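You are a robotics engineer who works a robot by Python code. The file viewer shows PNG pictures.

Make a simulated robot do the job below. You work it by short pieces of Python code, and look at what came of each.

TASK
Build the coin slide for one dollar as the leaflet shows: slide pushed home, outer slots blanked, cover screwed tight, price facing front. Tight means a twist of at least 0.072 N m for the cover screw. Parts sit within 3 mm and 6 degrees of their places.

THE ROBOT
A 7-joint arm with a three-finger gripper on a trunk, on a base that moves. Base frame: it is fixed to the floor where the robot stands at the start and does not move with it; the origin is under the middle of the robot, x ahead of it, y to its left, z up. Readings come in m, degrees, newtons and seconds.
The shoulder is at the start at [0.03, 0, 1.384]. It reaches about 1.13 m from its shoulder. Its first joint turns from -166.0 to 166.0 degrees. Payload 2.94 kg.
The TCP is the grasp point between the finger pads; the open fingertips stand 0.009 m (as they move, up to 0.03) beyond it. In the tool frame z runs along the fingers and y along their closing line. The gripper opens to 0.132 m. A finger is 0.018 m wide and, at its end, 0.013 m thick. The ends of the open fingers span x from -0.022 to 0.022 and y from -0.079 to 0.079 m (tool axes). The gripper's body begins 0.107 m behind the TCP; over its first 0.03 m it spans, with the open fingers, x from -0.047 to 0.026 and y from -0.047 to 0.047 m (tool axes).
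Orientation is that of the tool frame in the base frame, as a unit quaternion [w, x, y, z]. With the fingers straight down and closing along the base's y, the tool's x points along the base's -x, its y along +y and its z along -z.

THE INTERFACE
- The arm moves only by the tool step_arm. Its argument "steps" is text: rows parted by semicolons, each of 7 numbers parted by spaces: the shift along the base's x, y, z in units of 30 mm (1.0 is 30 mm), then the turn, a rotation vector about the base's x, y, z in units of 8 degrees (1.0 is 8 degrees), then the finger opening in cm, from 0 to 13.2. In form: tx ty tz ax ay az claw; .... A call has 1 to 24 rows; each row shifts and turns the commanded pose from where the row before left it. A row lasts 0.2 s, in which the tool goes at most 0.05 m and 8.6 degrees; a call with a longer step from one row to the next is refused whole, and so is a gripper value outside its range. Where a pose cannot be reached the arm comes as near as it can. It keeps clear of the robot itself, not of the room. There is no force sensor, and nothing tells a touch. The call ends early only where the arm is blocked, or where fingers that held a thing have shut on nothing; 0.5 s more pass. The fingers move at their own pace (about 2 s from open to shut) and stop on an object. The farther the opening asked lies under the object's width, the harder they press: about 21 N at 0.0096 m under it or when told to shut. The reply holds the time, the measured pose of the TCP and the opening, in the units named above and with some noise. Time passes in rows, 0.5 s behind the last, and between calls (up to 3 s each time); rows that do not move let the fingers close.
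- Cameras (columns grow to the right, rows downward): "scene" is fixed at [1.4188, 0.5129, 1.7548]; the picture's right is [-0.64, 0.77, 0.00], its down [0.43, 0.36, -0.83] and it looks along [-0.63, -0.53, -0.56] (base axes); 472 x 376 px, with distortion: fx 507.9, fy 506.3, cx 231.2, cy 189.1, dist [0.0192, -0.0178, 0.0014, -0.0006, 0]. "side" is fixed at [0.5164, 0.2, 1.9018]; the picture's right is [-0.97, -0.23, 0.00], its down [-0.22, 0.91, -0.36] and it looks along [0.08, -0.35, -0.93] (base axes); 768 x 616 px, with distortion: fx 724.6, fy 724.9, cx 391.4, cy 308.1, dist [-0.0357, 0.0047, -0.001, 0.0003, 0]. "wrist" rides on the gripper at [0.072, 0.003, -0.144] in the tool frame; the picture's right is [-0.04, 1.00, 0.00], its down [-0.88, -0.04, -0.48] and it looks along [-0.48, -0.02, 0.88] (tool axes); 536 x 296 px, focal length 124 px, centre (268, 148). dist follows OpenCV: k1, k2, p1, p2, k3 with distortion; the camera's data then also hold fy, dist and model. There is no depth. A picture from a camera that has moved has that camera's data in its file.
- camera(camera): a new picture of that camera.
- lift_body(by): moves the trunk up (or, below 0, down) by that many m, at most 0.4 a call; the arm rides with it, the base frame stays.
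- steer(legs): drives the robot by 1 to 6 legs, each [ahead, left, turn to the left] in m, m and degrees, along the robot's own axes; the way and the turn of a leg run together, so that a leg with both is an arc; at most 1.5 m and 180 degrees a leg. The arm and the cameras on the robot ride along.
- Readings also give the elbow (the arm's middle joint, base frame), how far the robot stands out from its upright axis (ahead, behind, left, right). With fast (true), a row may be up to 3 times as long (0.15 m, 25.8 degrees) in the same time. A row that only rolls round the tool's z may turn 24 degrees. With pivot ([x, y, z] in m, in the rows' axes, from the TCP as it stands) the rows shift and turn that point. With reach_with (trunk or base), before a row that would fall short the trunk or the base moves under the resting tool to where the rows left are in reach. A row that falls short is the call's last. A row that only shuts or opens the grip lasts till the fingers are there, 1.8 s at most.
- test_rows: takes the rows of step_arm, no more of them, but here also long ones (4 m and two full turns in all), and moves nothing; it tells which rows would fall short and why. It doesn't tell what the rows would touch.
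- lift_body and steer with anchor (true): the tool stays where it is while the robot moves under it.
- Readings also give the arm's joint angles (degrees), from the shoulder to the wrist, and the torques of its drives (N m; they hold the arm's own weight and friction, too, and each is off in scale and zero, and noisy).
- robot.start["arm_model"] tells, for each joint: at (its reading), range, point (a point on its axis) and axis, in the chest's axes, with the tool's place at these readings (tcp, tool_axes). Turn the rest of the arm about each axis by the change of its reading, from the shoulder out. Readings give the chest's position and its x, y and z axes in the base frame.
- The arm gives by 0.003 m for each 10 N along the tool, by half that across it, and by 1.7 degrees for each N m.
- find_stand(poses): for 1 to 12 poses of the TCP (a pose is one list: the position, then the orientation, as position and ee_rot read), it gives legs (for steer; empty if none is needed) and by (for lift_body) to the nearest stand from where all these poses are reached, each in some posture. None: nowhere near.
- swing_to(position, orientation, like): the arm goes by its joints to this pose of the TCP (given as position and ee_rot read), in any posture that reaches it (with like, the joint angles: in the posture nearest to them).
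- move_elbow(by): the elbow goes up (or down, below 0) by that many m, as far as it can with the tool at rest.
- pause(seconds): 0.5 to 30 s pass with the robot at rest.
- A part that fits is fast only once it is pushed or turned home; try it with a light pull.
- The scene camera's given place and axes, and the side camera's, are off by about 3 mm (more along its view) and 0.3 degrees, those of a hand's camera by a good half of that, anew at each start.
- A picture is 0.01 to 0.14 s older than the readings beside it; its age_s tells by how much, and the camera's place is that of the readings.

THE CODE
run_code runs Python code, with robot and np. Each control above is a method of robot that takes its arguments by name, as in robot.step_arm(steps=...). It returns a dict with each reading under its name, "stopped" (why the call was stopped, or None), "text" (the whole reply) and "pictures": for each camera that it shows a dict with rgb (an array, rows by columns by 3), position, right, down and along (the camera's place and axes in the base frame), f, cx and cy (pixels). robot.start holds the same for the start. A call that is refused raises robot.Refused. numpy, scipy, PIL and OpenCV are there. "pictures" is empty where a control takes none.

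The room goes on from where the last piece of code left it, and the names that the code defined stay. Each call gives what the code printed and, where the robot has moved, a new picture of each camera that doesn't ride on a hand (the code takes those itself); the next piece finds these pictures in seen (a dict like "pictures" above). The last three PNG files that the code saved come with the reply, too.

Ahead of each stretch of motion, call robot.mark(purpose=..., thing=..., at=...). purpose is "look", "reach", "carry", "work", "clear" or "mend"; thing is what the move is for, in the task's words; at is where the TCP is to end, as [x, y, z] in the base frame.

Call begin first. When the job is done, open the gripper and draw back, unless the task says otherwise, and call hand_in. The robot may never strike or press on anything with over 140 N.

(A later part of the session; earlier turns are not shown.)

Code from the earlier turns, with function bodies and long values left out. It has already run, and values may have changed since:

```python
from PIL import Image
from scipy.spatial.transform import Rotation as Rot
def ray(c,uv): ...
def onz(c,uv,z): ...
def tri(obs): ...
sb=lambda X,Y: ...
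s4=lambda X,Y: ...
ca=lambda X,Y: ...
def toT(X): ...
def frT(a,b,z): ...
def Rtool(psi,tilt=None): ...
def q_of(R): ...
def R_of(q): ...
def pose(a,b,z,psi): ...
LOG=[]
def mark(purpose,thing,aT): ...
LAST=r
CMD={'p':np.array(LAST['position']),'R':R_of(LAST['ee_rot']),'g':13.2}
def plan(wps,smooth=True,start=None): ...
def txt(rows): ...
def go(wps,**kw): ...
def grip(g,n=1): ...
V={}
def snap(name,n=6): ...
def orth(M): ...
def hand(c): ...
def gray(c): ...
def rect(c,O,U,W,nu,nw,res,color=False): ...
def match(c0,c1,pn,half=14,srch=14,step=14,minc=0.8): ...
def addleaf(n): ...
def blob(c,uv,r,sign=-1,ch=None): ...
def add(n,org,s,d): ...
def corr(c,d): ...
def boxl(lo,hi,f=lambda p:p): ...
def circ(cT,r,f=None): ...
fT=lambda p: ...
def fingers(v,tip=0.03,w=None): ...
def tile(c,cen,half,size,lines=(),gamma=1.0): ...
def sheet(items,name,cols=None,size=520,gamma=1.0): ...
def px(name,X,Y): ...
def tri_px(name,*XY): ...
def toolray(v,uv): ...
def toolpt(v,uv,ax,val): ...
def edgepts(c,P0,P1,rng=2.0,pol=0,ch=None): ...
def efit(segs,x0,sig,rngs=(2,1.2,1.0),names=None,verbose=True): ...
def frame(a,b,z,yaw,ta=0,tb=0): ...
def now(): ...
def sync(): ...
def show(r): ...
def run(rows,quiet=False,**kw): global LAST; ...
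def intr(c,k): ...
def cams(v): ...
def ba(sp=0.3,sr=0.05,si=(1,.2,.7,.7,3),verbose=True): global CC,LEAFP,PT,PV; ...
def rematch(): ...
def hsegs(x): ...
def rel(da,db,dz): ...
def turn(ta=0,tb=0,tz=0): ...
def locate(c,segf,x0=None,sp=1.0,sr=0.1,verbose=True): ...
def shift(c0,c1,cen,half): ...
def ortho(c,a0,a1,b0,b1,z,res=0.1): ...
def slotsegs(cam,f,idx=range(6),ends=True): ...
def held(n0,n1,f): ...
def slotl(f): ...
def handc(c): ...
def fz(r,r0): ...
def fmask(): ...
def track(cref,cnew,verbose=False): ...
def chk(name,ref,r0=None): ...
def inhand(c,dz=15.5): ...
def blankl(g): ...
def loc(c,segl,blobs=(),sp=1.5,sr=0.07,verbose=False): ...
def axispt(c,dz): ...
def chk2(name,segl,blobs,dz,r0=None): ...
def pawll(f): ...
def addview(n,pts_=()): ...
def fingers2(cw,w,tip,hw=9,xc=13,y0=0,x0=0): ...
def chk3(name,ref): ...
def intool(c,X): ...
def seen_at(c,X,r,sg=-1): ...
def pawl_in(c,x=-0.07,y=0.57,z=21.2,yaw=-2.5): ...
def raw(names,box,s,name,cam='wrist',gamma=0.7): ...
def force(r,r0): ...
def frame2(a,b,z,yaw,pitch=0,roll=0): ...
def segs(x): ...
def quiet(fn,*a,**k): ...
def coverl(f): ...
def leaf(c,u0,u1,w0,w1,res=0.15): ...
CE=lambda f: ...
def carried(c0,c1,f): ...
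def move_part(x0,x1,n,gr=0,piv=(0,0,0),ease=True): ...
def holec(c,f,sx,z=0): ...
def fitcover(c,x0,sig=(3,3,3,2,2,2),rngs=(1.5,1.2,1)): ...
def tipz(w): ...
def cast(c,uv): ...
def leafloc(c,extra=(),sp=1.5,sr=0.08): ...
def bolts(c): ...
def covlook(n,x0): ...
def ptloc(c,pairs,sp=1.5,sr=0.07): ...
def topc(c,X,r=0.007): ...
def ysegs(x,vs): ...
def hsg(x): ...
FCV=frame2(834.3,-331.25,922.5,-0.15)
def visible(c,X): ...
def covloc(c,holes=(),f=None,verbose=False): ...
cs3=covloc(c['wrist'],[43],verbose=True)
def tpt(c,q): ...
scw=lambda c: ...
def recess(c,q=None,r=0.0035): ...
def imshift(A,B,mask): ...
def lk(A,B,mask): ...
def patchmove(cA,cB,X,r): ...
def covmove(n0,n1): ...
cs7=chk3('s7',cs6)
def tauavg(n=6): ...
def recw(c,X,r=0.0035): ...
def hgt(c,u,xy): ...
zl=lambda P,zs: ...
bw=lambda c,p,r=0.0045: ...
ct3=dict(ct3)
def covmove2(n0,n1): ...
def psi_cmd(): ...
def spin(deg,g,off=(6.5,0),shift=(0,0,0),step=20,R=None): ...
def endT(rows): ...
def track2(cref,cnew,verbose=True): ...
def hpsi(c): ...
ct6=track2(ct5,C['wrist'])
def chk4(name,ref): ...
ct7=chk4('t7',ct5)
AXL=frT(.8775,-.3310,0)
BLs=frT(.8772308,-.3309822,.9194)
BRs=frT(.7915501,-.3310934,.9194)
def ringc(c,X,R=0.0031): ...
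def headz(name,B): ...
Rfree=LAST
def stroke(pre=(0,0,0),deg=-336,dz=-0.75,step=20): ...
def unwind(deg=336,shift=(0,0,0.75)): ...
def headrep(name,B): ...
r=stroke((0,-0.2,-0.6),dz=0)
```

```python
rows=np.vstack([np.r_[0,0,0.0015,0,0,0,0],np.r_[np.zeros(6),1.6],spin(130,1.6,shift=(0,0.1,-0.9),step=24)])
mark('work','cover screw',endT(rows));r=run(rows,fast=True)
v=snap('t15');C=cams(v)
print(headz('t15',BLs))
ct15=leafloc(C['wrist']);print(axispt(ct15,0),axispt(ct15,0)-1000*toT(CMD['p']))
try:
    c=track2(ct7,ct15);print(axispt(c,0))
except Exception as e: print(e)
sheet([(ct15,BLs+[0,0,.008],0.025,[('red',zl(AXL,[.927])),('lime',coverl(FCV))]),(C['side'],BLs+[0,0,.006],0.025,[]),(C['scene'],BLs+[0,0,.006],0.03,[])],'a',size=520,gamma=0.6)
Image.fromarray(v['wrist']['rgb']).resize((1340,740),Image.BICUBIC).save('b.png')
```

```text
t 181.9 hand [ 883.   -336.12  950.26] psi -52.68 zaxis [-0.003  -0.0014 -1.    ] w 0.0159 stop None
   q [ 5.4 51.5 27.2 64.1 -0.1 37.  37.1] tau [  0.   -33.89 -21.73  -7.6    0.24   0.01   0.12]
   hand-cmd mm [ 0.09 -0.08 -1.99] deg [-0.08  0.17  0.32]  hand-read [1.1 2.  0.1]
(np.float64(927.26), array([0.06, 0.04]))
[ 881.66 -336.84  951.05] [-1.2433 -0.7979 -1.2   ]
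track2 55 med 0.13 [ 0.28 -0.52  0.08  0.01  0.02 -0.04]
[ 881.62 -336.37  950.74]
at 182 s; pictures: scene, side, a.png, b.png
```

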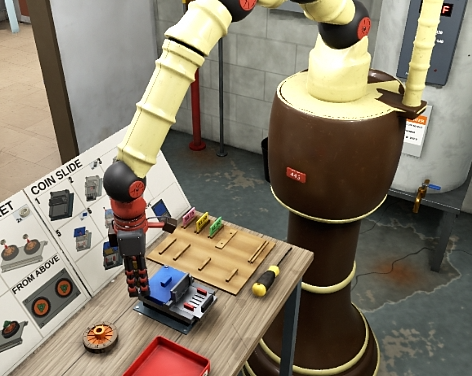

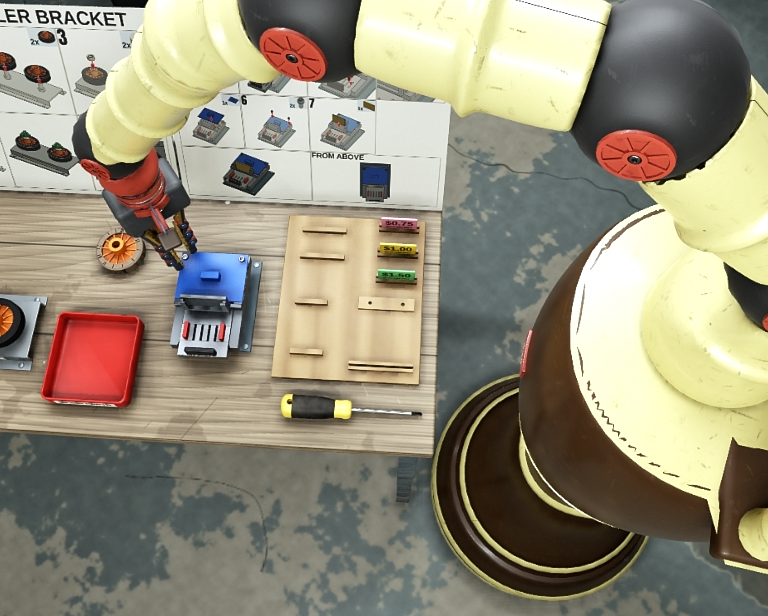

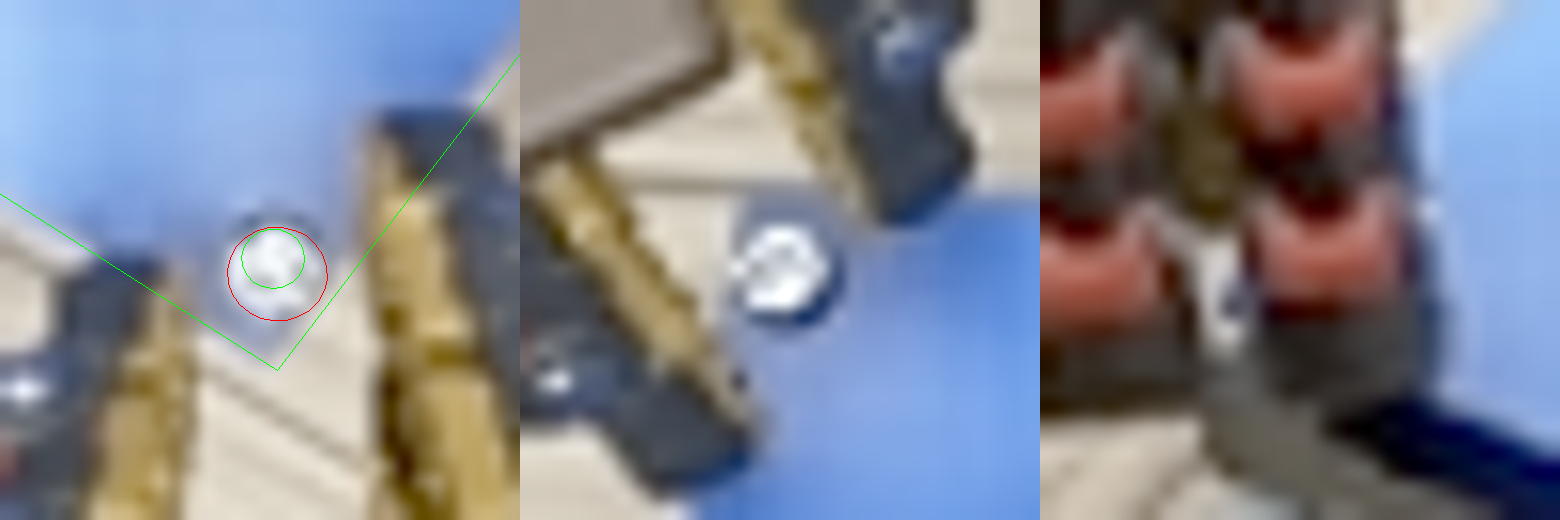

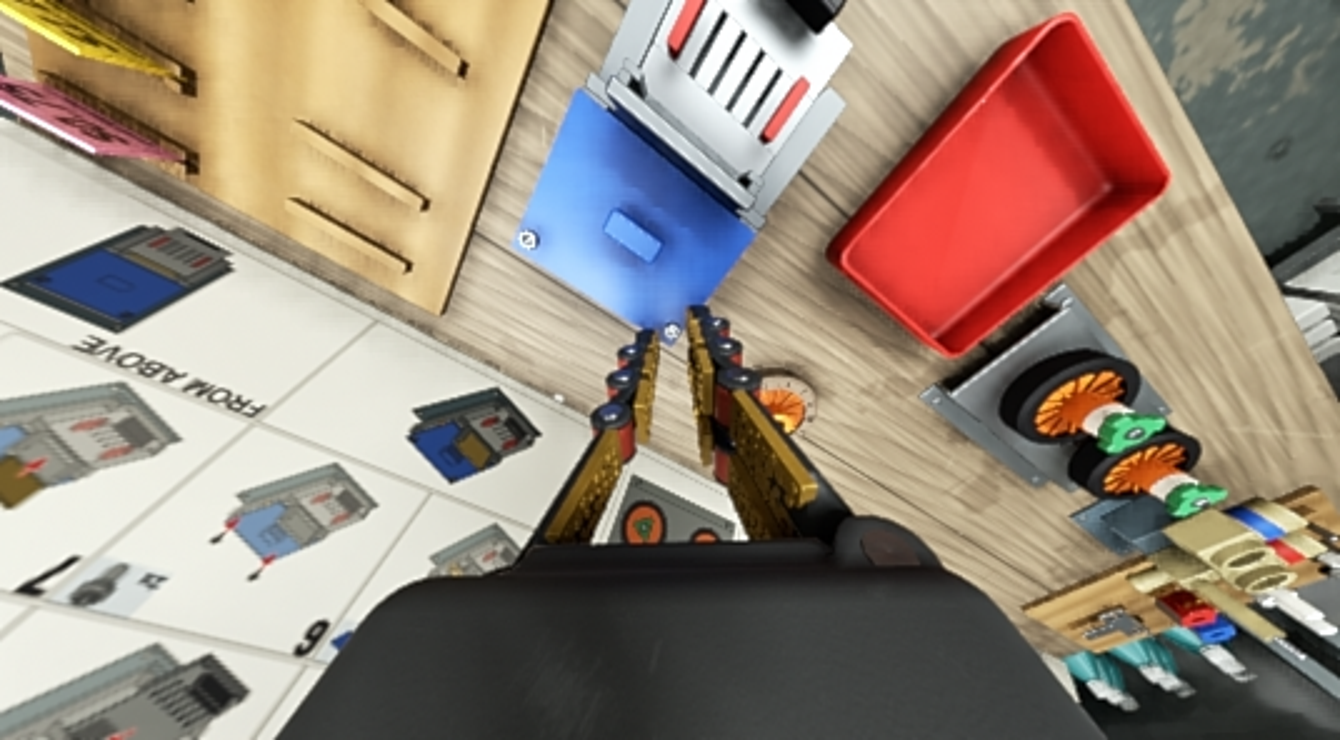

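```python
j7=np.array([l[0]['joint torques'][6] for l in LOG]);print(len(j7),np.median(j7),j7.mean(),j7.std())
rows=np.vstack([np.r_[0,0,-0.0016,0,0,0,1.6],np.r_[np.zeros(6),0],np.r_[np.zeros(6),0],spin(-15,0,step=5)])
mark('work','cover screw',endT(rows));r=run(rows)
T=[r['joint torques'][6]]+[robot.pause(seconds=0.5)['joint torques'][6] for i in range(7)];print(T,np.mean(T))
ct16=chk4('t16',ct15);C=cams(V['t16']);print('fz',fz(r,V['t15']['r']))
raw(['t15','t16'],(245,110,295,155),15,'c','wrist',0.9)
raw(['t15','t16'],(170,245,200,272),24,'a','side',0.9)
```

```text
85 -0.02 -0.01764705882352941 0.06322038127848123
t 184.2 hand [ 880.46 -338.86  948.92] psi -67.67 zaxis [-0.0013  0.0022 -1.    ] w 0.0087 stop None
   q [ 5.5 51.5 27.3 64.2  0.1 36.8 51.7] tau [  0.81 -33.76 -22.6   -9.33   0.27  -0.39   0.  ]
   hand-cmd mm [-0.97 -1.98 -1.73] deg [0.13 0.08 0.33]  hand-read [2.4 0.2 0.2]
[0.0, -0.08, 0.03, 0.09, -0.06, -0.01, -0.03, 0.01] -0.00625
track2 153 med 0.13 [-0.23 -1.51 -1.95  0.17 -0.07  0.04]
   TRUE hand [ 879.89 -337.25  950.11] true-cmd [-1.54 -0.37 -0.54] psi -67.591 cmd -68.0 grip pt [ 877.45 -331.22  927.61]
fz -1.0493316884519142
at 188 s; pictures: scene, side, c.png, a.png
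```

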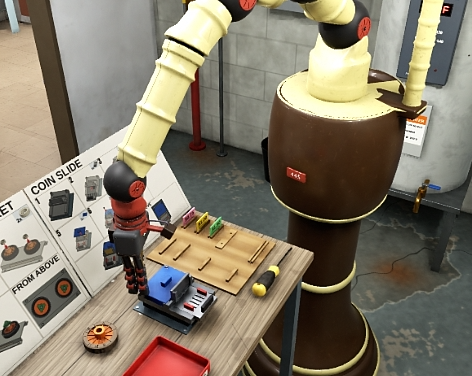

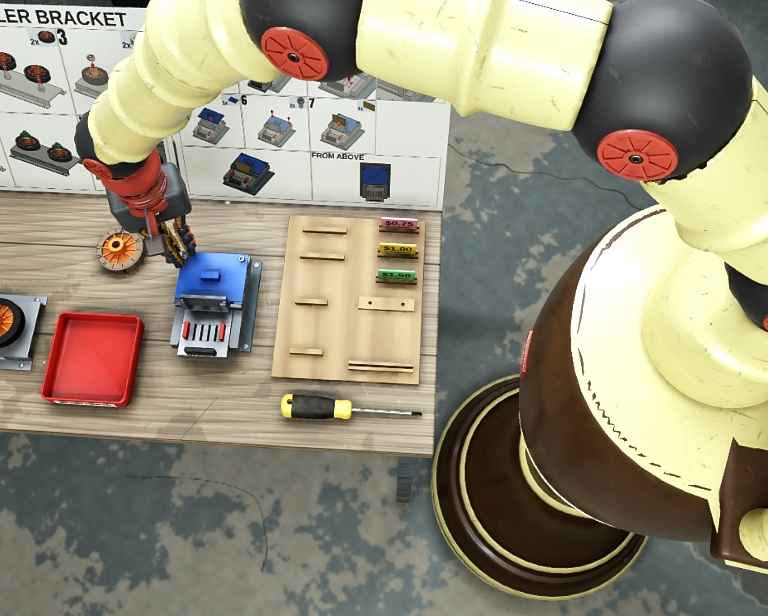

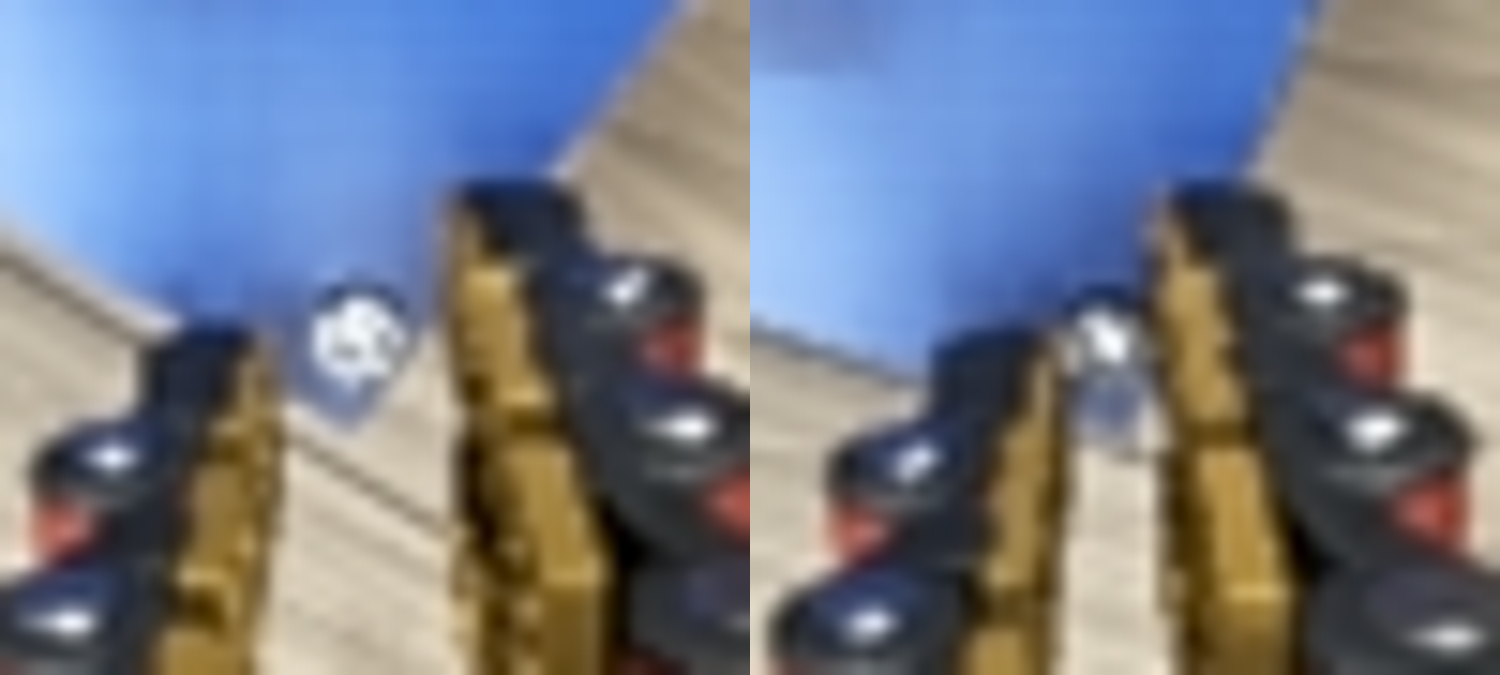

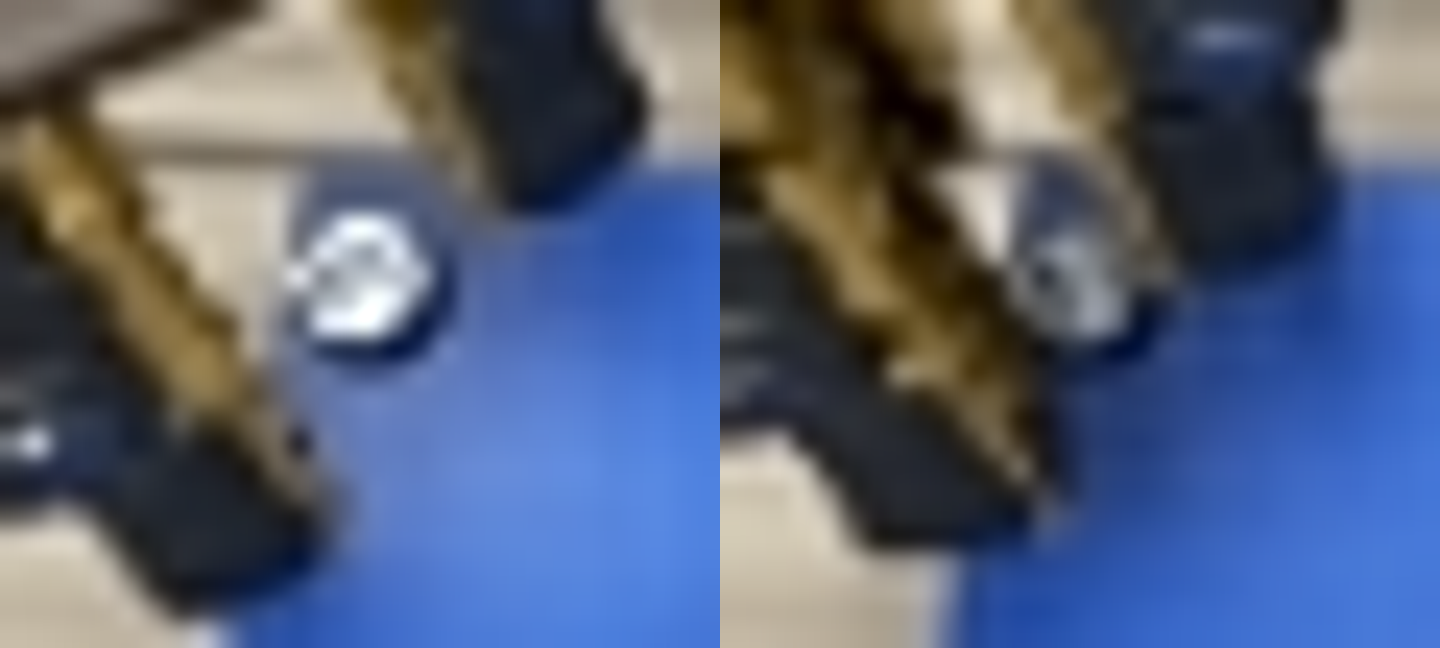

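```python
V['t15']['cw']=ct15;V['t6']['cw']=ct6;V['t3']['cw']=ct3;V['s3']['cw']=cs3
for n in ['s3','s4','s5','s6','s7','s8','s9','s10']+['t%d'%i for i in range(1,17)]:
    vv=V[n]
    if 'cw' not in vv: continue
    p,M=handc(vv['cw']);p2,M2=handc(cams(vv)['wrist'])
    d=lambda M:toT(np.degrees((Rot.from_matrix(M)*vv['cmd']['R'].inv()).as_rotvec())).round(2)
    q=vv['r']['ee_rot'];Mr=Rot.from_quat(np.r_[q[1:],q[0]]).as_matrix()
    print(n,'true',d(M),'camread',d(M2),'ee_rot',d(Mr),'age',vv['wrist'].get('age_s'),'t',vv['r']['t'])
print(LAST['text'])
```

```text
s3 true [-0.3   0.05 -0.28] camread [-0.29  0.05 -0.26] ee_rot [-0.43  0.16 -0.34] age 0.12 t 117.4
s4 true [-0.46 -0.12 -0.22] camread [-0.3   0.06 -0.3 ] ee_rot [-0.43  0.16 -0.34] age 0.106 t 118.5
s5 true [-0.42 -0.04 -0.25] camread [-0.34  0.1  -0.3 ] ee_rot [-0.43  0.16 -0.34] age 0.125 t 119.5
s6 true [-0.43 -0.08 -0.24] camread [-0.32  0.01 -0.31] ee_rot [-0.43  0.16 -0.34] age 0.121 t 120.4
s7 true [-0.42 -0.09 -0.23] camread [-0.32  0.09 -0.29] ee_rot [-0.43  0.16 -0.34] age 0.13 t 121.5
s8 true [-0.43 -0.11 -0.23] camread [-0.39  0.11 -0.39] ee_rot [-0.43  0.16 -0.34] age 0.132 t 122.3
s9 true [-0.01  0.05 -0.25] camread [ 0.02  0.21 -0.33] ee_rot [-0.43  0.16 -0.34] age 0.11 t 122.3
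s10 true [-0.1   0.1  -0.24] camread [ 0.01  0.31 -0.34] ee_rot [-0.03  0.25 -0.34] age 0.125 t 126.2
t1 true [-0.18  0.19  0.11] camread [-0.14  0.29  0.01] ee_rot [-0.06  0.25 -0.07] age 0.134 t 130.1
t2 true [-0.19  0.22  0.11] camread [-0.2   0.12  0.  ] ee_rot [-0.13  0.34 -0.07] age 0.121 t 131.6
t3 true [ 0.15  0.01 -0.23] camread [ 0.08 -0.06 -0.27] ee_rot [ 0.04  0.11 -0.21] age 0.131 t 135.6
t4 true [ 0.1   0.   -0.24] camread [ 0.14  0.1  -0.38] ee_rot [ 0.04  0.11 -0.21] age 0.135 t 137.2
t5 true [ 0.17 -0.   -0.28] camread [ 0.14  0.08 -0.33] ee_rot [ 0.04  0.11 -0.21] age 0.105 t 138.7
t6 true [0.17 0.48 1.1 ] camread [ 0.05  0.46 -0.1 ] ee_rot [-0.07  0.35 -0.19] age 0.131 t 142.7
t7 true [-0.04  0.14 -1.18] camread [-0.09  0.25 -0.11] ee_rot [-0.04  0.25  0.02] age 0.108 t 146.7
t8 true [0.11 0.55 0.7 ] camread [ 0.03  0.46 -0.26] ee_rot [ 0.05  0.46 -0.3 ] age 0.119 t 151.4
t9 true [-0.01  0.14 -0.27] camread [-0.04  0.28  0.14] ee_rot [-0.14  0.29  0.15] age 0.112 t 155.4
t10 true [ 0.13  0.63 -0.16] camread [ 0.05  0.27 -0.23] ee_rot [-0.2   0.25 -0.19] age 0.125 t 160.8
t11 true [0.11 0.   0.13] camread [0.02 0.26 0.25] ee_rot [0.07 0.22 0.26] age 0.135 t 165.0
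t12 true [0.26 0.25 0.07] camread [0.16 0.24 0.01] ee_rot [ 0.14  0.21 -0.08] age 0.114 t 169.9
t13 true [-0.07  0.27  0.04] camread [-0.    0.34  0.1 ] ee_rot [-0.11  0.4  -0.1 ] age 0.124 t 174.2
t14 true [-0.23  0.35  1.39] camread [-0.41  0.14  0.07] ee_rot [-0.44  0.17  0.04] age 0.136 t 179.2
t15 true [-0.01  0.1   0.15] camread [-0.08  0.17  0.32] ee_rot [-0.04  0.16  0.25] age 0.126 t 181.9
t16 true [-0.01  0.01  0.41] camread [0.14 0.11 0.35] ee_rot [0.14 0.18 0.31] age 0.127 t 184.2
t: 184.2
position: [0.9245, -0.1762, 0.9487]
ee_rot: [-0.002, 0.48, 0.877, 0.0]
gripper_width: 0.0087
joint angles: [5.5, 51.5, 27.3, 64.2, 0.1, 36.8, 51.7]
joint torques: [0.81, -33.76, -22.6, -9.33, 0.27, -0.39, 0.0]
elbow: [0.6378, -0.1515, 1.5269]
joints allow a turn about the tool's z of: [120.0, -220.0]
trunk travel left (down, up): [-0.448, 0.092]
robot x, y, heading: [0.2073, -0.109, -0.2]
stands out: [0.775, 0.294, 0.27, 0.27]
chest position: [0.2172, -0.11, 1.3852]
chest axes: [[1.0, -0.001, -0.0063], [0.001, 1.0, -0.0004], [0.0063, 0.0004, 1.0]]
at 188 s; pictures: none, as the robot has not moved
```

```python
def twist(deg,dz=0,off=(6.5,0)):
    o=CMD['R'].apply([off[0]/1000,off[1]/1000,0]);rv=np.array([0,0,np.radians(deg)])
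    return np.r_[o-Rot.from_rotvec(rv).apply(o)+[0,0,dz/1000],rv,0]
mark('work','cover screw',endT([twist(-48,-0.9)]))
TT=[]
for i in range(6):
    r=run([twist(-8,-0.9 if i==0 else 0)],quiet=True);TT.append(r['joint torques'][6])
    print(r['t'],r['gripper_width'],r['joint angles'][6],r['joint torques'],'fz %.1f'%fz(r,V['t15']['r']))
    if r['gripper_width']<0.0075: break
print(np.mean(TT))
ct17=chk4('t17',ct16)
raw(['t16','t17'],(245,110,295,155),15,'c','wrist',0.9)
```

```text
188.3 0.0087 60.5 [-0.77, -34.47, -22.43, -9.46, 0.96, -0.62, -0.05] fz -1.6
188.8 0.0087 68.4 [-1.41, -31.81, -20.94, -8.49, 0.79, -0.97, -0.17] fz 1.9
189.3 0.0087 76.0 [-1.13, -33.15, -22.48, -9.29, 0.96, -1.19, -0.05] fz -0.4
189.9 0.0087 84.4 [-0.82, -33.76, -22.88, -9.26, 0.97, -1.23, -0.01] fz -1.2
190.5 0.0087 92.2 [-1.03, -32.59, -22.24, -9.34, 0.81, -1.38, -0.11] fz 0.2
191.2 0.0087 100.4 [-0.25, -33.88, -22.76, -10.04, 0.67, -1.51, 0.1] fz -1.5
-0.04833333333333334
track2 53 med 0.24 [ 0.17 -0.04  0.48 -0.2  -0.1  -0.01]
   TRUE hand [ 874.66 -337.46  949.58] true-cmd [-1.48 -0.77 -0.17] psi -115.684 cmd -116.0 grip pt [ 877.42 -331.65  927.06]
at 191 s; pictures: scene, side, c.png
```

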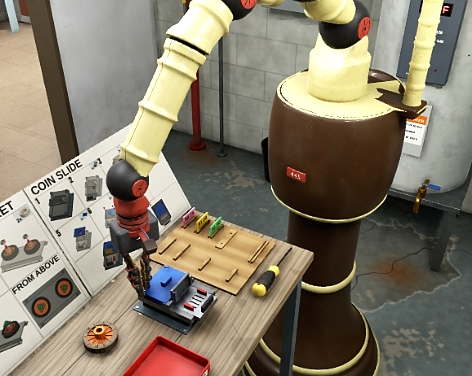

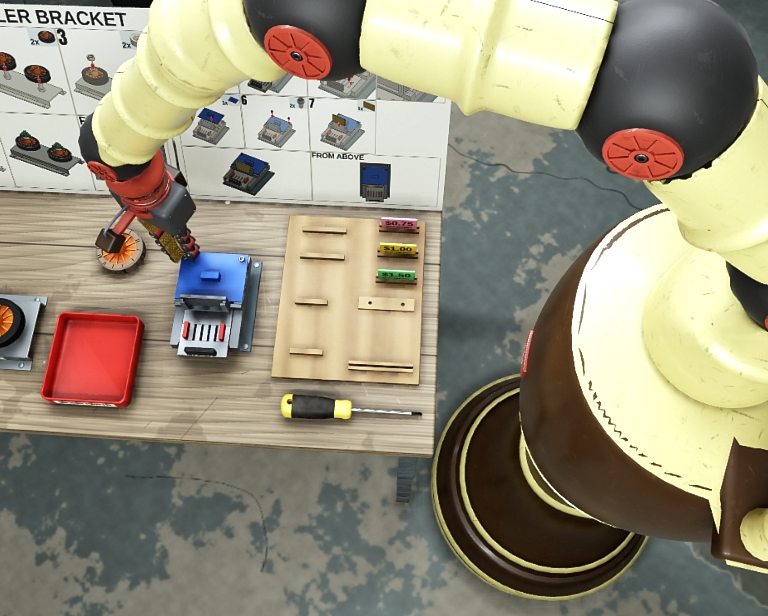

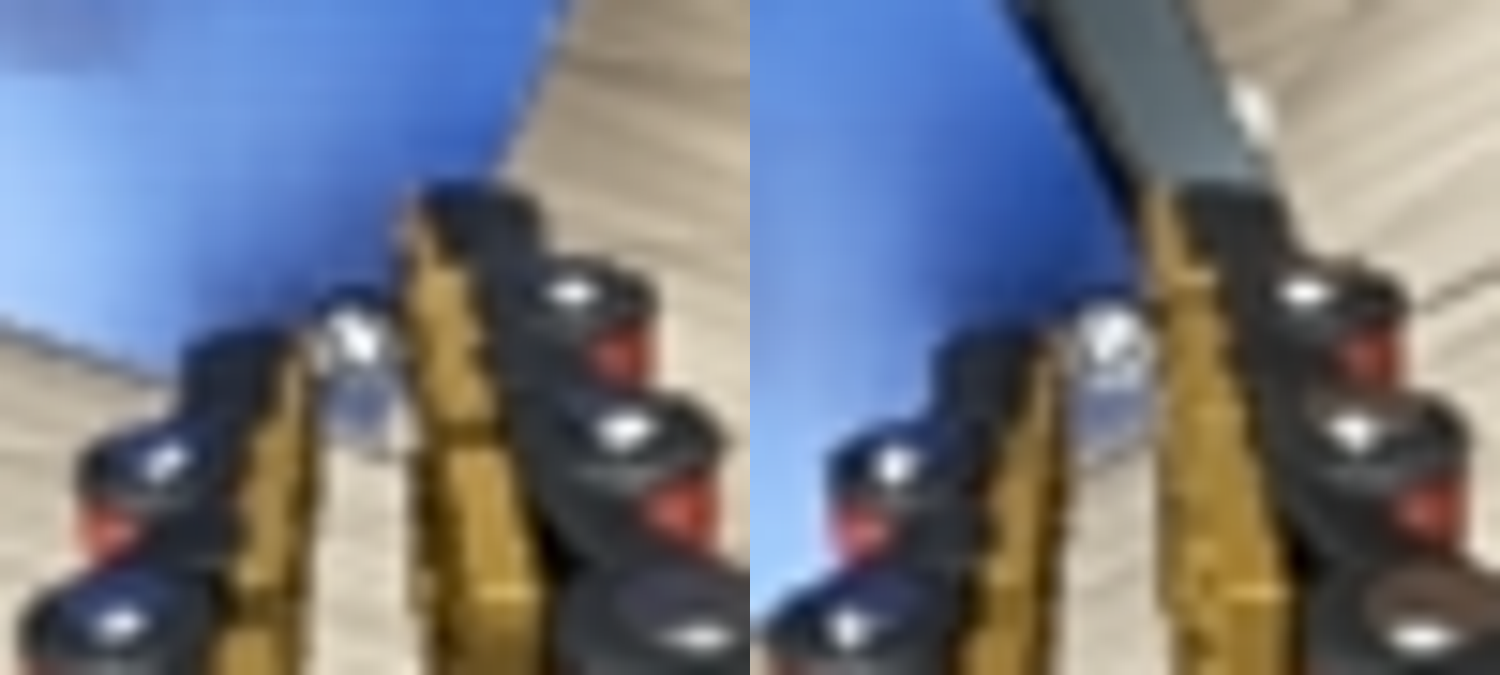

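```python
rows=spin(-67,0,shift=(0.7,-0.4,-0.15),step=12)
mark('work','cover screw',endT(rows));r=run(rows,fast=True)
ct18=chk4('t18',ct6);print('fz',fz(r,V['t15']['r']))
raw(['t12','t18'],(245,110,295,155),15,'c','wrist',0.55)
```

```text
t 193.0 hand [ 865.53 -332.63  950.16] psi -182.81 zaxis [-0.0197  0.0035 -0.9998] w 0.0066 stop None
   q [  5.2  50.8  28.1  64.9  -0.2  37.2 167.4] tau [ -3.92 -35.58 -27.07 -15.21   1.01  -4.85   0.05]
   hand-cmd mm [-7.67 -1.72  0.56] deg [0.2  1.13 0.18]  hand-read [-0.  -0.6  1.7]
track2 146 med 0.04 [-2.27 -2.2  -0.31  0.24 -0.4   0.34]
   TRUE hand [ 867.15 -331.58  949.66] true-cmd [-6.05 -0.67  0.06] psi -182.323 cmd -183.0 grip pt [ 873.1  -331.88  927.02]
fz -7.567151851725017
at 193 s; pictures: scene, side, c.png
```

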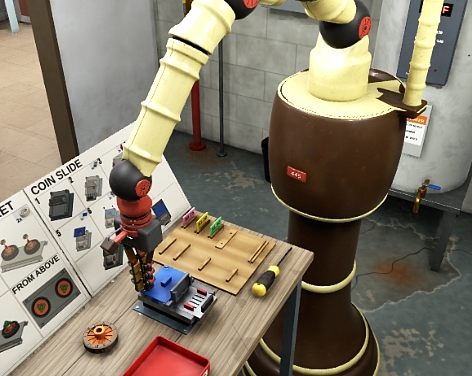

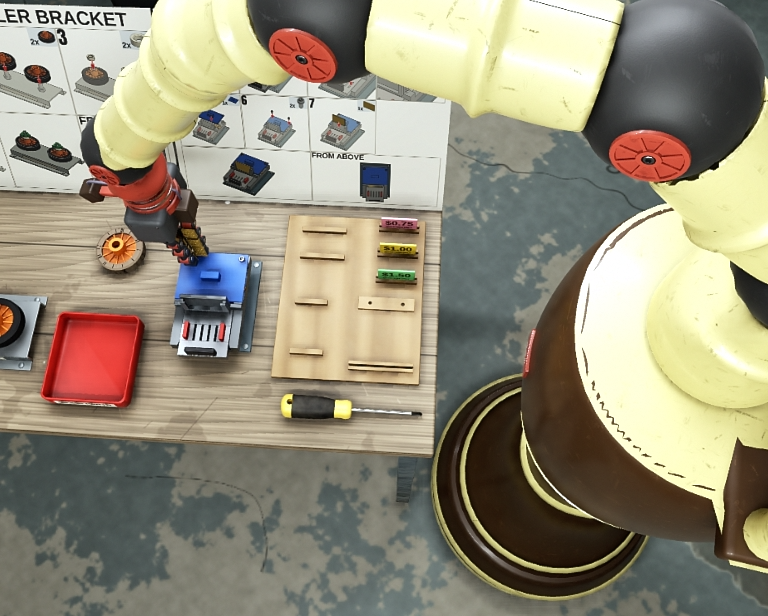

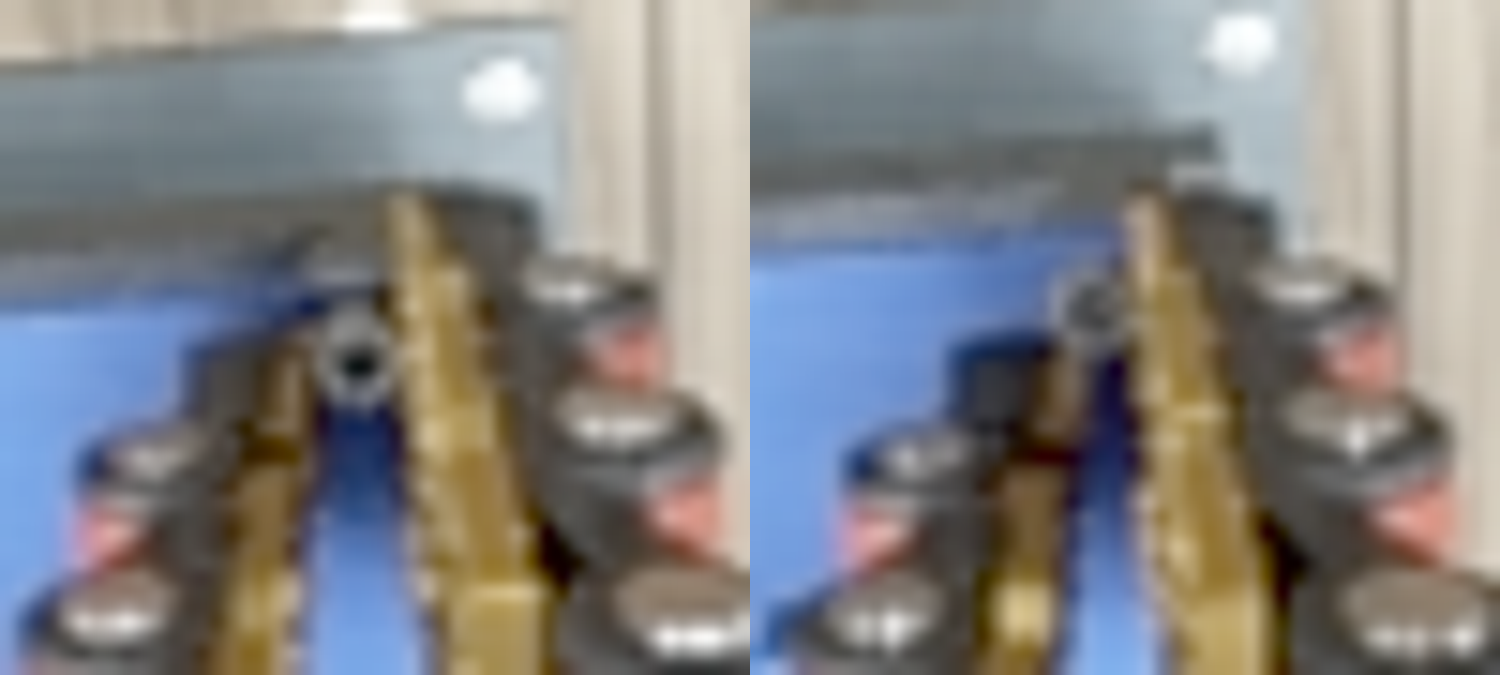

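```python
T=[]
for i in range(12):
    rr=robot.pause(seconds=0.5);T.append(rr['joint torques']+[rr['gripper_width']*1000,rr['t']])
T=np.array(T);print(T);print(T.mean(0))
ct19=chk4('t19',ct18)
```

```text
[[ -3.64 -35.83 -27.42 -14.86   1.16  -5.23   0.     6.6  193.5 ]
 [ -3.42 -36.55 -27.24 -14.65   1.13  -5.22  -0.03   6.6  194.  ]
 [ -3.86 -35.07 -27.39 -15.59   1.15  -4.93   0.03   6.6  194.5 ]
 [ -4.3  -35.63 -26.51 -15.48   1.22  -5.16   0.01   6.6  195.  ]
 [ -3.59 -35.89 -27.51 -15.45   1.38  -5.17  -0.1    6.6  195.5 ]
 [ -3.1  -35.52 -26.98 -15.62   1.15  -4.98   0.04   6.6  196.  ]
 [ -3.44 -35.36 -27.16 -15.5    1.35  -5.26  -0.1    6.6  196.5 ]
 [ -3.38 -35.29 -27.02 -15.94   1.32  -5.03  -0.09   6.6  197.  ]
 [ -4.1  -35.49 -27.39 -15.49   0.98  -5.06   0.08   6.6  197.6 ]
 [ -3.48 -35.89 -26.92 -14.84   1.17  -5.3    0.09   6.6  198.1 ]
 [ -3.04 -35.73 -27.02 -15.52   1.27  -5.15  -0.13   6.6  198.6 ]
 [ -3.79 -36.33 -27.38 -15.42   1.16  -5.12   0.01   6.6  199.1 ]]
[ -3.595  -35.715  -27.1617 -15.3633   1.2033  -5.1342  -0.0158   6.6    196.2833]
track2 151 med 0.03 [-0.63 -1.62 -0.26  0.06  0.18 -0.04]
   TRUE hand [ 866.96 -331.64  949.64] true-cmd [-6.24 -0.73  0.04] psi -183.011 cmd -183.0 grip pt [ 872.96 -331.89  927.01]
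at 199 s; pictures: scene, side
```

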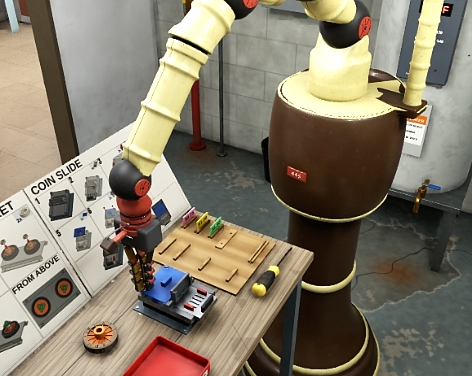

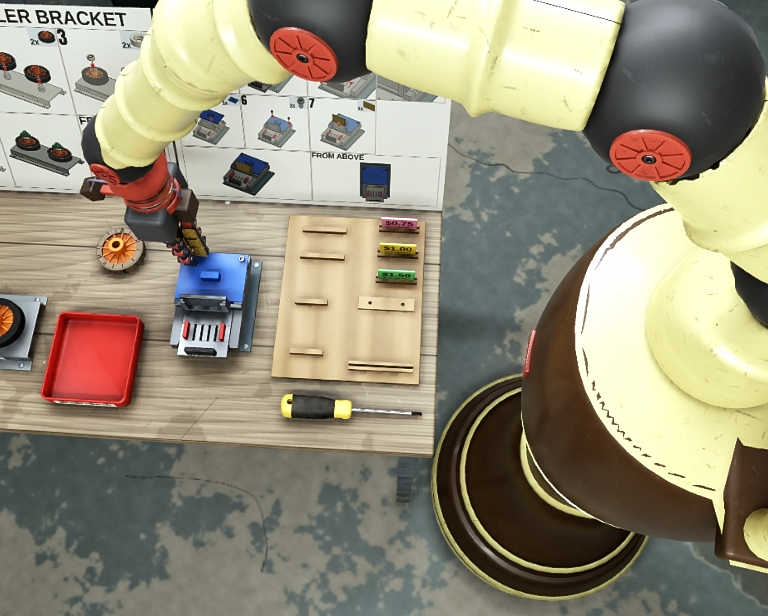

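```python
def axis_cmd(off=6.5): return 1000*toT(CMD['p']+CMD['R'].apply([off/1000,0,0]))
print(axis_cmd())
mark('clear','cover screw',rel(0,0,22))
r=run([np.r_[frT(-0.001,0,0.0015),0,0,0,0],np.r_[np.zeros(6),1.6]])
A0=axis_cmd();A1=np.array([792.0,-330.6,953.5])
rows=spin(151-psi_cmd() if psi_cmd()<0 else 151+360-psi_cmd(),1.6,step=24);n=len(rows);print(n,psi_cmd())
s=np.arange(n+1)/n;sm=lambda t:(lambda t:t*t*(3-2*t))(np.clip(t,0,1))
ab=A0[:2]+np.outer(sm((s-0.17)/0.6),A1[:2]-A0[:2]);z=A0[2]+(974-A0[2])*sm(s/0.24)+(A1[2]-974)*sm((s-0.73)/0.27)
P=np.c_[ab,z];print(P.round(1))
rows[:,:3]+=np.array([frT(*d)/1000 for d in np.diff(P,axis=0)])
print(robot.test_rows(steps=txt(rows))['text'])
mark('reach','cover screw',endT(rows));r=run(rows,fast=True)
cu0=chk4('u0',cs7);headrep('u0',BRs);print('left head',headz('u0',BLs));covmove('s4','u0')
raw(['t13','t15','u0'],(175,248,195,268),24,'b','side',1.3)
```

```text
[ 879.6915 -331.2509  949.6   ]
t 204.3 hand [ 867.22 -332.37  949.87] psi -182.99 zaxis [-0.0175 -0.0015 -0.9998] w 0.0157 stop None
   q [  5.   50.6  28.2  65.1  -0.6  37.  168.1] tau [ -1.26 -36.09 -27.03 -14.28   0.64  -4.28   0.01]
   hand-cmd mm [-4.98 -1.46 -1.23] deg [-0.09  1.    0.01]  hand-read [ 1.3 -0.7  1.6]
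15 -183.0
[[ 878.7 -331.3  951.1]
 [ 878.7 -331.3  955.4]
 [ 878.7 -331.3  964.5]
 [ 878.1 -331.2  972.3]
 [ 872.7 -331.2  974. ]
 [ 862.9 -331.1  974. ]
 [ 850.2 -331.   974. ]
 [ 836.1 -330.9  974. ]
 [ 821.8 -330.8  974. ]
 [ 808.9 -330.7  974. ]
 [ 798.8 -330.7  974. ]
 [ 792.9 -330.6  974. ]
 [ 792.  -330.6  970.6]
 [ 792.  -330.6  963.6]
 [ 792.  -330.6  956.6]
 [ 792.  -330.6  953.5]]
every row is in reach
t 207.7 hand [ 786.47 -329.1   952.37] psi 151.45 zaxis [ 0.0003  0.0023 -1.    ] w 0.0161 stop None
   q [   7.1   39.3   36.    77.9    0.2   26.5 -169. ] tau [ -0.01 -29.77 -19.51  -6.47   0.26  -0.04   0.03]
   hand-cmd mm [ 0.15 -1.65 -1.13] deg [ 0.13 -0.02  0.45]  hand-read [-0.1 -0.4  0.5]
track2 203 med 0.05 [-0.99 -0.25  0.2  -0.11 -0.06 -0.26]
   TRUE hand [ 787.22 -328.61  951.94] true-cmd [ 0.91 -1.16 -1.56] psi 151.253 cmd 151.0 grip pt [ 792.9  -331.81  929.45]
head z by side (np.float64(928.43), array([2.06, 1.18])) tri [ 792.47 -330.41  929.4 ] in tool [ 5.45 -0.97 22.54]
left head (np.float64(927.51), array([0.07, 0.05]))
side {'Lhole': [-2.28, 1.04], 'handle': [-0.88, -0.86], 'Lfront': [-0.79, -0.08]}
scene {'Lhole': [-1.01, -0.43], 'handle': [-0.92, -0.79], 'Lfront': [-0.8, -2.0]}
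at 208 s; pictures: scene, side, a.png, b.png
```

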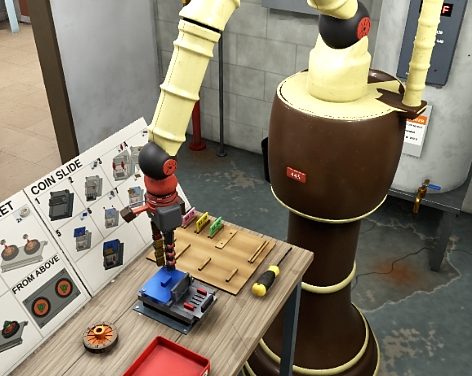

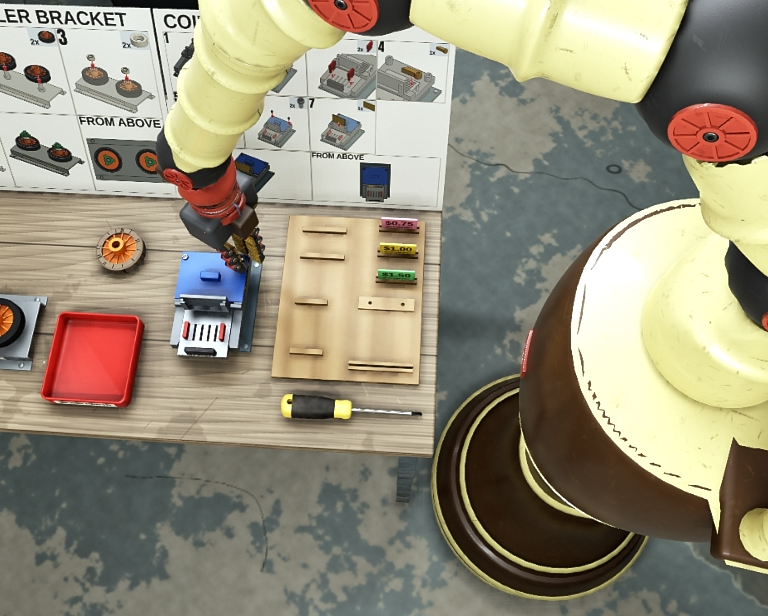

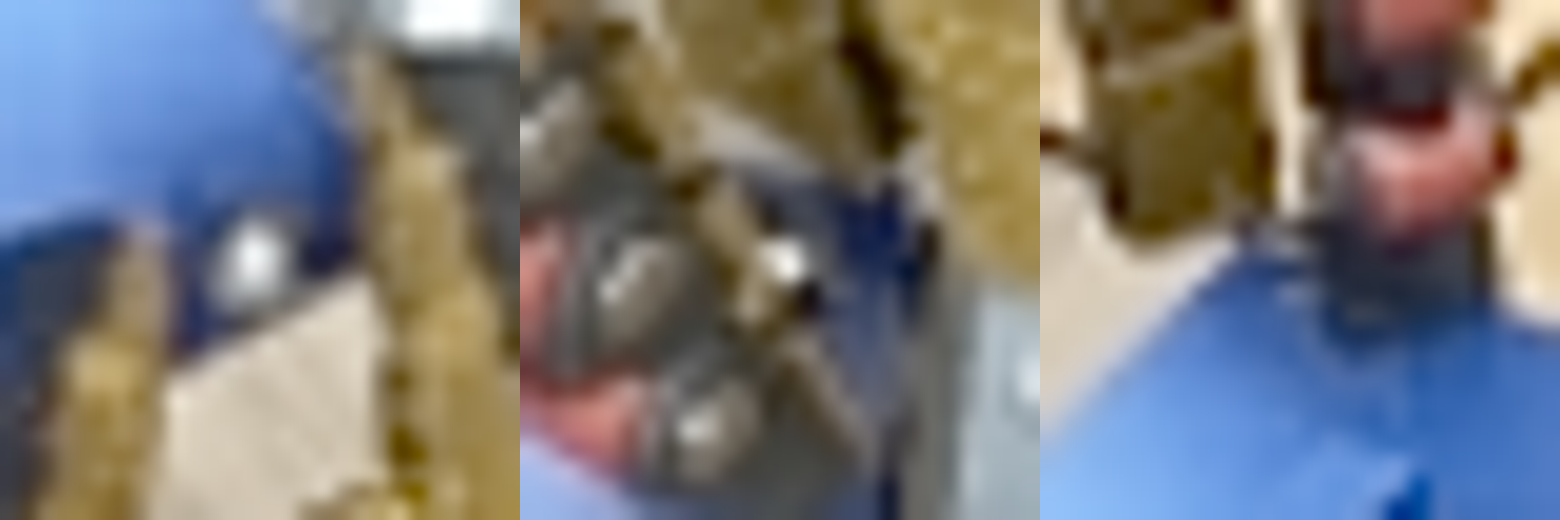

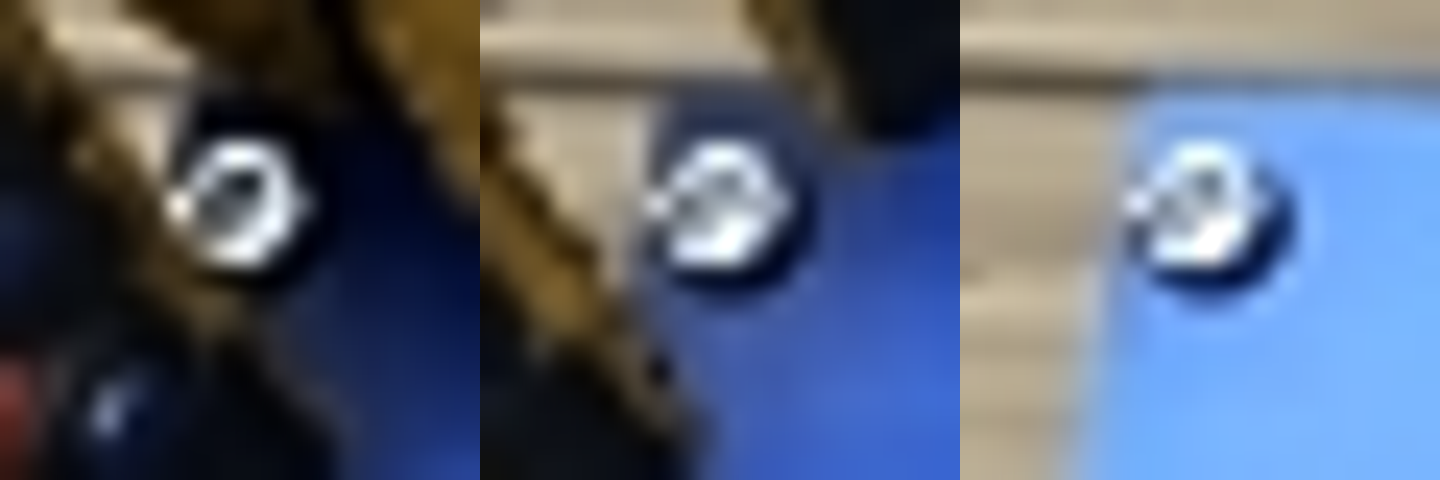

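```python
am=robot.start['arm_model'];print(am)
def fkJ(q):
    J=am['joints'];Rm=np.eye(3);t=np.zeros(3);ax=[];pt=[]
    for j,qq in zip(J,q):
        a=Rm@np.array(j['axis']);p=Rm@np.array(j['point'])+t;ax.append(a);pt.append(p)
        Q=Rot.from_rotvec(a/np.linalg.norm(a)*np.radians(qq-j['at'])).as_matrix();Rm=Q@Rm;t=Q@(t-p)+p
    return Rm@np.array(am['tcp'])+t,np.array(ax),np.array(pt)
def wrench(q,dt):
    p,ax,pt=fkJ(q);p=p-[0,0,.025];A=np.cross(ax,p-pt);w=1/np.array([.4,.45,.4,.4,.1,.13])
    F=np.linalg.lstsq(A[:6]*w[:,None],dt[:6]*w,rcond=None)[0];return toT(F).round(1),(dt[:6]-A[:6]@F).round(1)
base=np.mean([V[n]['r']['joint torques'] for n in('t9','t11','t13','t15')],0);print(base)
for l in LOG[-18:]:
    print(l[0]['t'],l[0]['gripper_width'],*wrench(l[0]['joint angles'],np.array(l[0]['joint torques'])-base),(1000*toT(l[2][0]-l[1]['p'])).round(1))
print(wrench(V['t18']['r']['joint angles'],T.mean(0)[:7]-base))
```

```text
{'at': [57.3, 10.35, 28.77, 101.85, 0.05, 38.93, -57.34], 'range': [[-164.0, 164.0], [-84.0, 118.0], [-26.0, 95.0], [2.0, 147.0], [-164.0, 164.0], [-115.0, 115.0], [-172.0, 172.0]], 'point': [[0.0269, 0.0027, -0.1769], [0.0264, 0.0031, 0.0011], [0.0476, -0.0302, 0.2212], [0.1408, -0.1757, 0.3691], [0.2034, -0.273, 0.293], [0.2995, -0.4223, 0.0756], [0.2998, -0.4225, 0.0056]], 'axis': [[0.0026, -0.0023, -1.0], [0.8415, 0.5403, 0.0009], [0.8415, 0.5403, 0.0009], [0.8415, 0.5403, 0.0009], [0.3423, -0.5317, -0.7747], [0.8419, 0.5397, 0.0015], [0.0041, -0.0035, -1.0]], 'slides': [False, False, False, False, False, False, False], 'tcp': [0.3006, -0.4232, -0.1924], 'tool_axes': [[-1.0, 0.0, -0.0041], [0.0, 1.0, -0.0035], [0.0041, -0.0035, -1.0]]}
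[  0.3625 -33.32   -21.3     -8.0775   0.205    0.0375   0.02  ]
Traceback (most recent call last):
  File "code127", line 13, in <module>
    print(l[0]['t'],l[0]['gripper_width'],*wrench(l[0]['joint angles'],np.array(l[0]['joint torques'])-base),(1000*toT(l[2][0]-l[1]['p'])).round(1))
                                           ~~~~~~^^^^^^^^^^^^^^^^^^^^^^^^^^^^^^^^^^^^^^^^^^^^^^^^^^^^^^^^^^^
  File "code127", line 9, in wrench
    p,ax,pt=fkJ(q);p=p-[0,0,.025];A=np.cross(ax,p-pt);w=1/np.array([.4,.45,.4,.4,.1,.13])
            ~~~^^^
  File "code127", line 3, in fkJ
    J=am['joints'];Rm=np.eye(3);t=np.zeros(3);ax=[];pt=[]
      ~~^^^^^^^^^^
KeyError: 'joints'
at 208 s; pictures: none, as the robot has not moved
```

```python
def fkJ(q):
    Rm=np.eye(3);t=np.zeros(3);ax=[];pt=[]
    for a0,p0,q0,qq in zip(am['axis'],am['point'],am['at'],q):
        a=Rm@np.array(a0);p=Rm@np.array(p0)+t;ax.append(a);pt.append(p)
        Q=Rot.from_rotvec(a/np.linalg.norm(a)*np.radians(qq-q0)).as_matrix();Rm=Q@Rm;t=Q@(t-p)+p
    return Rm@np.array(am['tcp'])+t,np.array(ax),np.array(pt)
for l in LOG[-18:]:
    print(l[0]['t'],l[0]['gripper_width'],*wrench(l[0]['joint angles'],np.array(l[0]['joint torques'])-base),(1000*toT(l[2][0]-l[1]['p'])).round(1))
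print(wrench(V['t18']['r']['joint angles'],T.mean(0)[:7]-base))
```

```text
151.4 0.0091 [ 2.9 -1.7 -1.4] [ 0.1 -0.8  0.6  0.5  0.  -0.1] [-1.3 -0.7 -1.2]
155.4 0.0156 [-0.1 -0.6 -0.1] [-0.3  0.1 -0.1 -0.1 -0.1  0. ] [-0.1 -2.3 -1.6]
160.8 0.0089 [ 2.5 -2.7 -0.6] [ 0.3 -0.1  0.   0.2  0.1 -0. ] [-1.1 -0.4 -2. ]
165.0 0.0157 [ 0.5  0.3 -0.7] [ 0.1  0.5 -0.3 -0.3  0.   0.1] [-1.5 -0.9 -0.5]
169.9 0.0083 [ 1.  -1.2  2.2] [ 0.2  0.3 -0.1 -0.4  0.   0.1] [-1.3 -0.8 -1.7]
174.2 0.0158 [-0.3 -0.1  0. ] [ 0.3 -0.5  0.6 -0.2  0.1 -0. ] [-1.4  0.3 -1.9]
179.2 0.0 [-0.1 -1.3 -3.8] [ 0.3  0.2 -0.1 -0.2  0.1  0. ] [2.  0.4 1.4]
181.9 0.0159 [-0.1  0.4  0.7] [-0.1 -0.2 -0.2  0.6 -0.  -0.1] [ 0.1 -0.1 -2. ]
184.2 0.0087 [ 1.6 -0.6  0.1] [ 0.4  0.4 -0.3 -0.2  0.1  0.1] [-1.  -2.  -1.7]
188.3 0.0087 [2.9 2.3 0. ] [ 0.9 -0.1  0.2 -0.1  0.2 -0. ] [-0.8 -0.7 -0.1]
188.8 0.0087 [ 4.   1.9 -4.6] [ 0.3 -0.1 -0.   0.3  0.1 -0. ] [-1.1 -1.9 -1. ]
189.3 0.0087 [ 4.8  2.  -2.9] [ 0.7  0.  -0.2  0.4  0.2 -0. ] [-1.  -2.3  0.1]
189.9 0.0087 [ 4.8  1.9 -2.2] [ 0.9 -0.1 -0.3  0.6  0.2 -0.1] [-2.1 -1.9 -0.3]
190.5 0.0087 [ 5.3  1.4 -4.2] [ 0.5  0.  -0.3  0.4  0.1 -0. ] [-1.8 -1.7 -1. ]
191.2 0.0087 [ 5.4  0.4 -2.9] [ 0.6 -0.2  0.1  0.3  0.2 -0.1] [-2.  -0.8  0.5]
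193.0 0.0066 [17.2  0.8 -8. ] [-0.6 -0.2 -0.   0.5 -0.1 -0.1] [-7.7 -1.7  0.6]
204.3 0.0157 [14.4 -1.4 -5.9] [ 0.1 -0.3 -0.2  0.8  0.  -0.1] [-5.  -1.5 -1.2]
207.7 0.0161 [ 0.4  0.4 -5.6] [-0.1  0.3 -0.6  0.5 -0.  -0. ] [ 0.2 -1.7 -1.1]
(array([18.1,  1. , -8.7]), array([-0.1, -0.4,  0.1,  0.7, -0. , -0.1]))
at 208 s; pictures: none, as the robot has not moved
```

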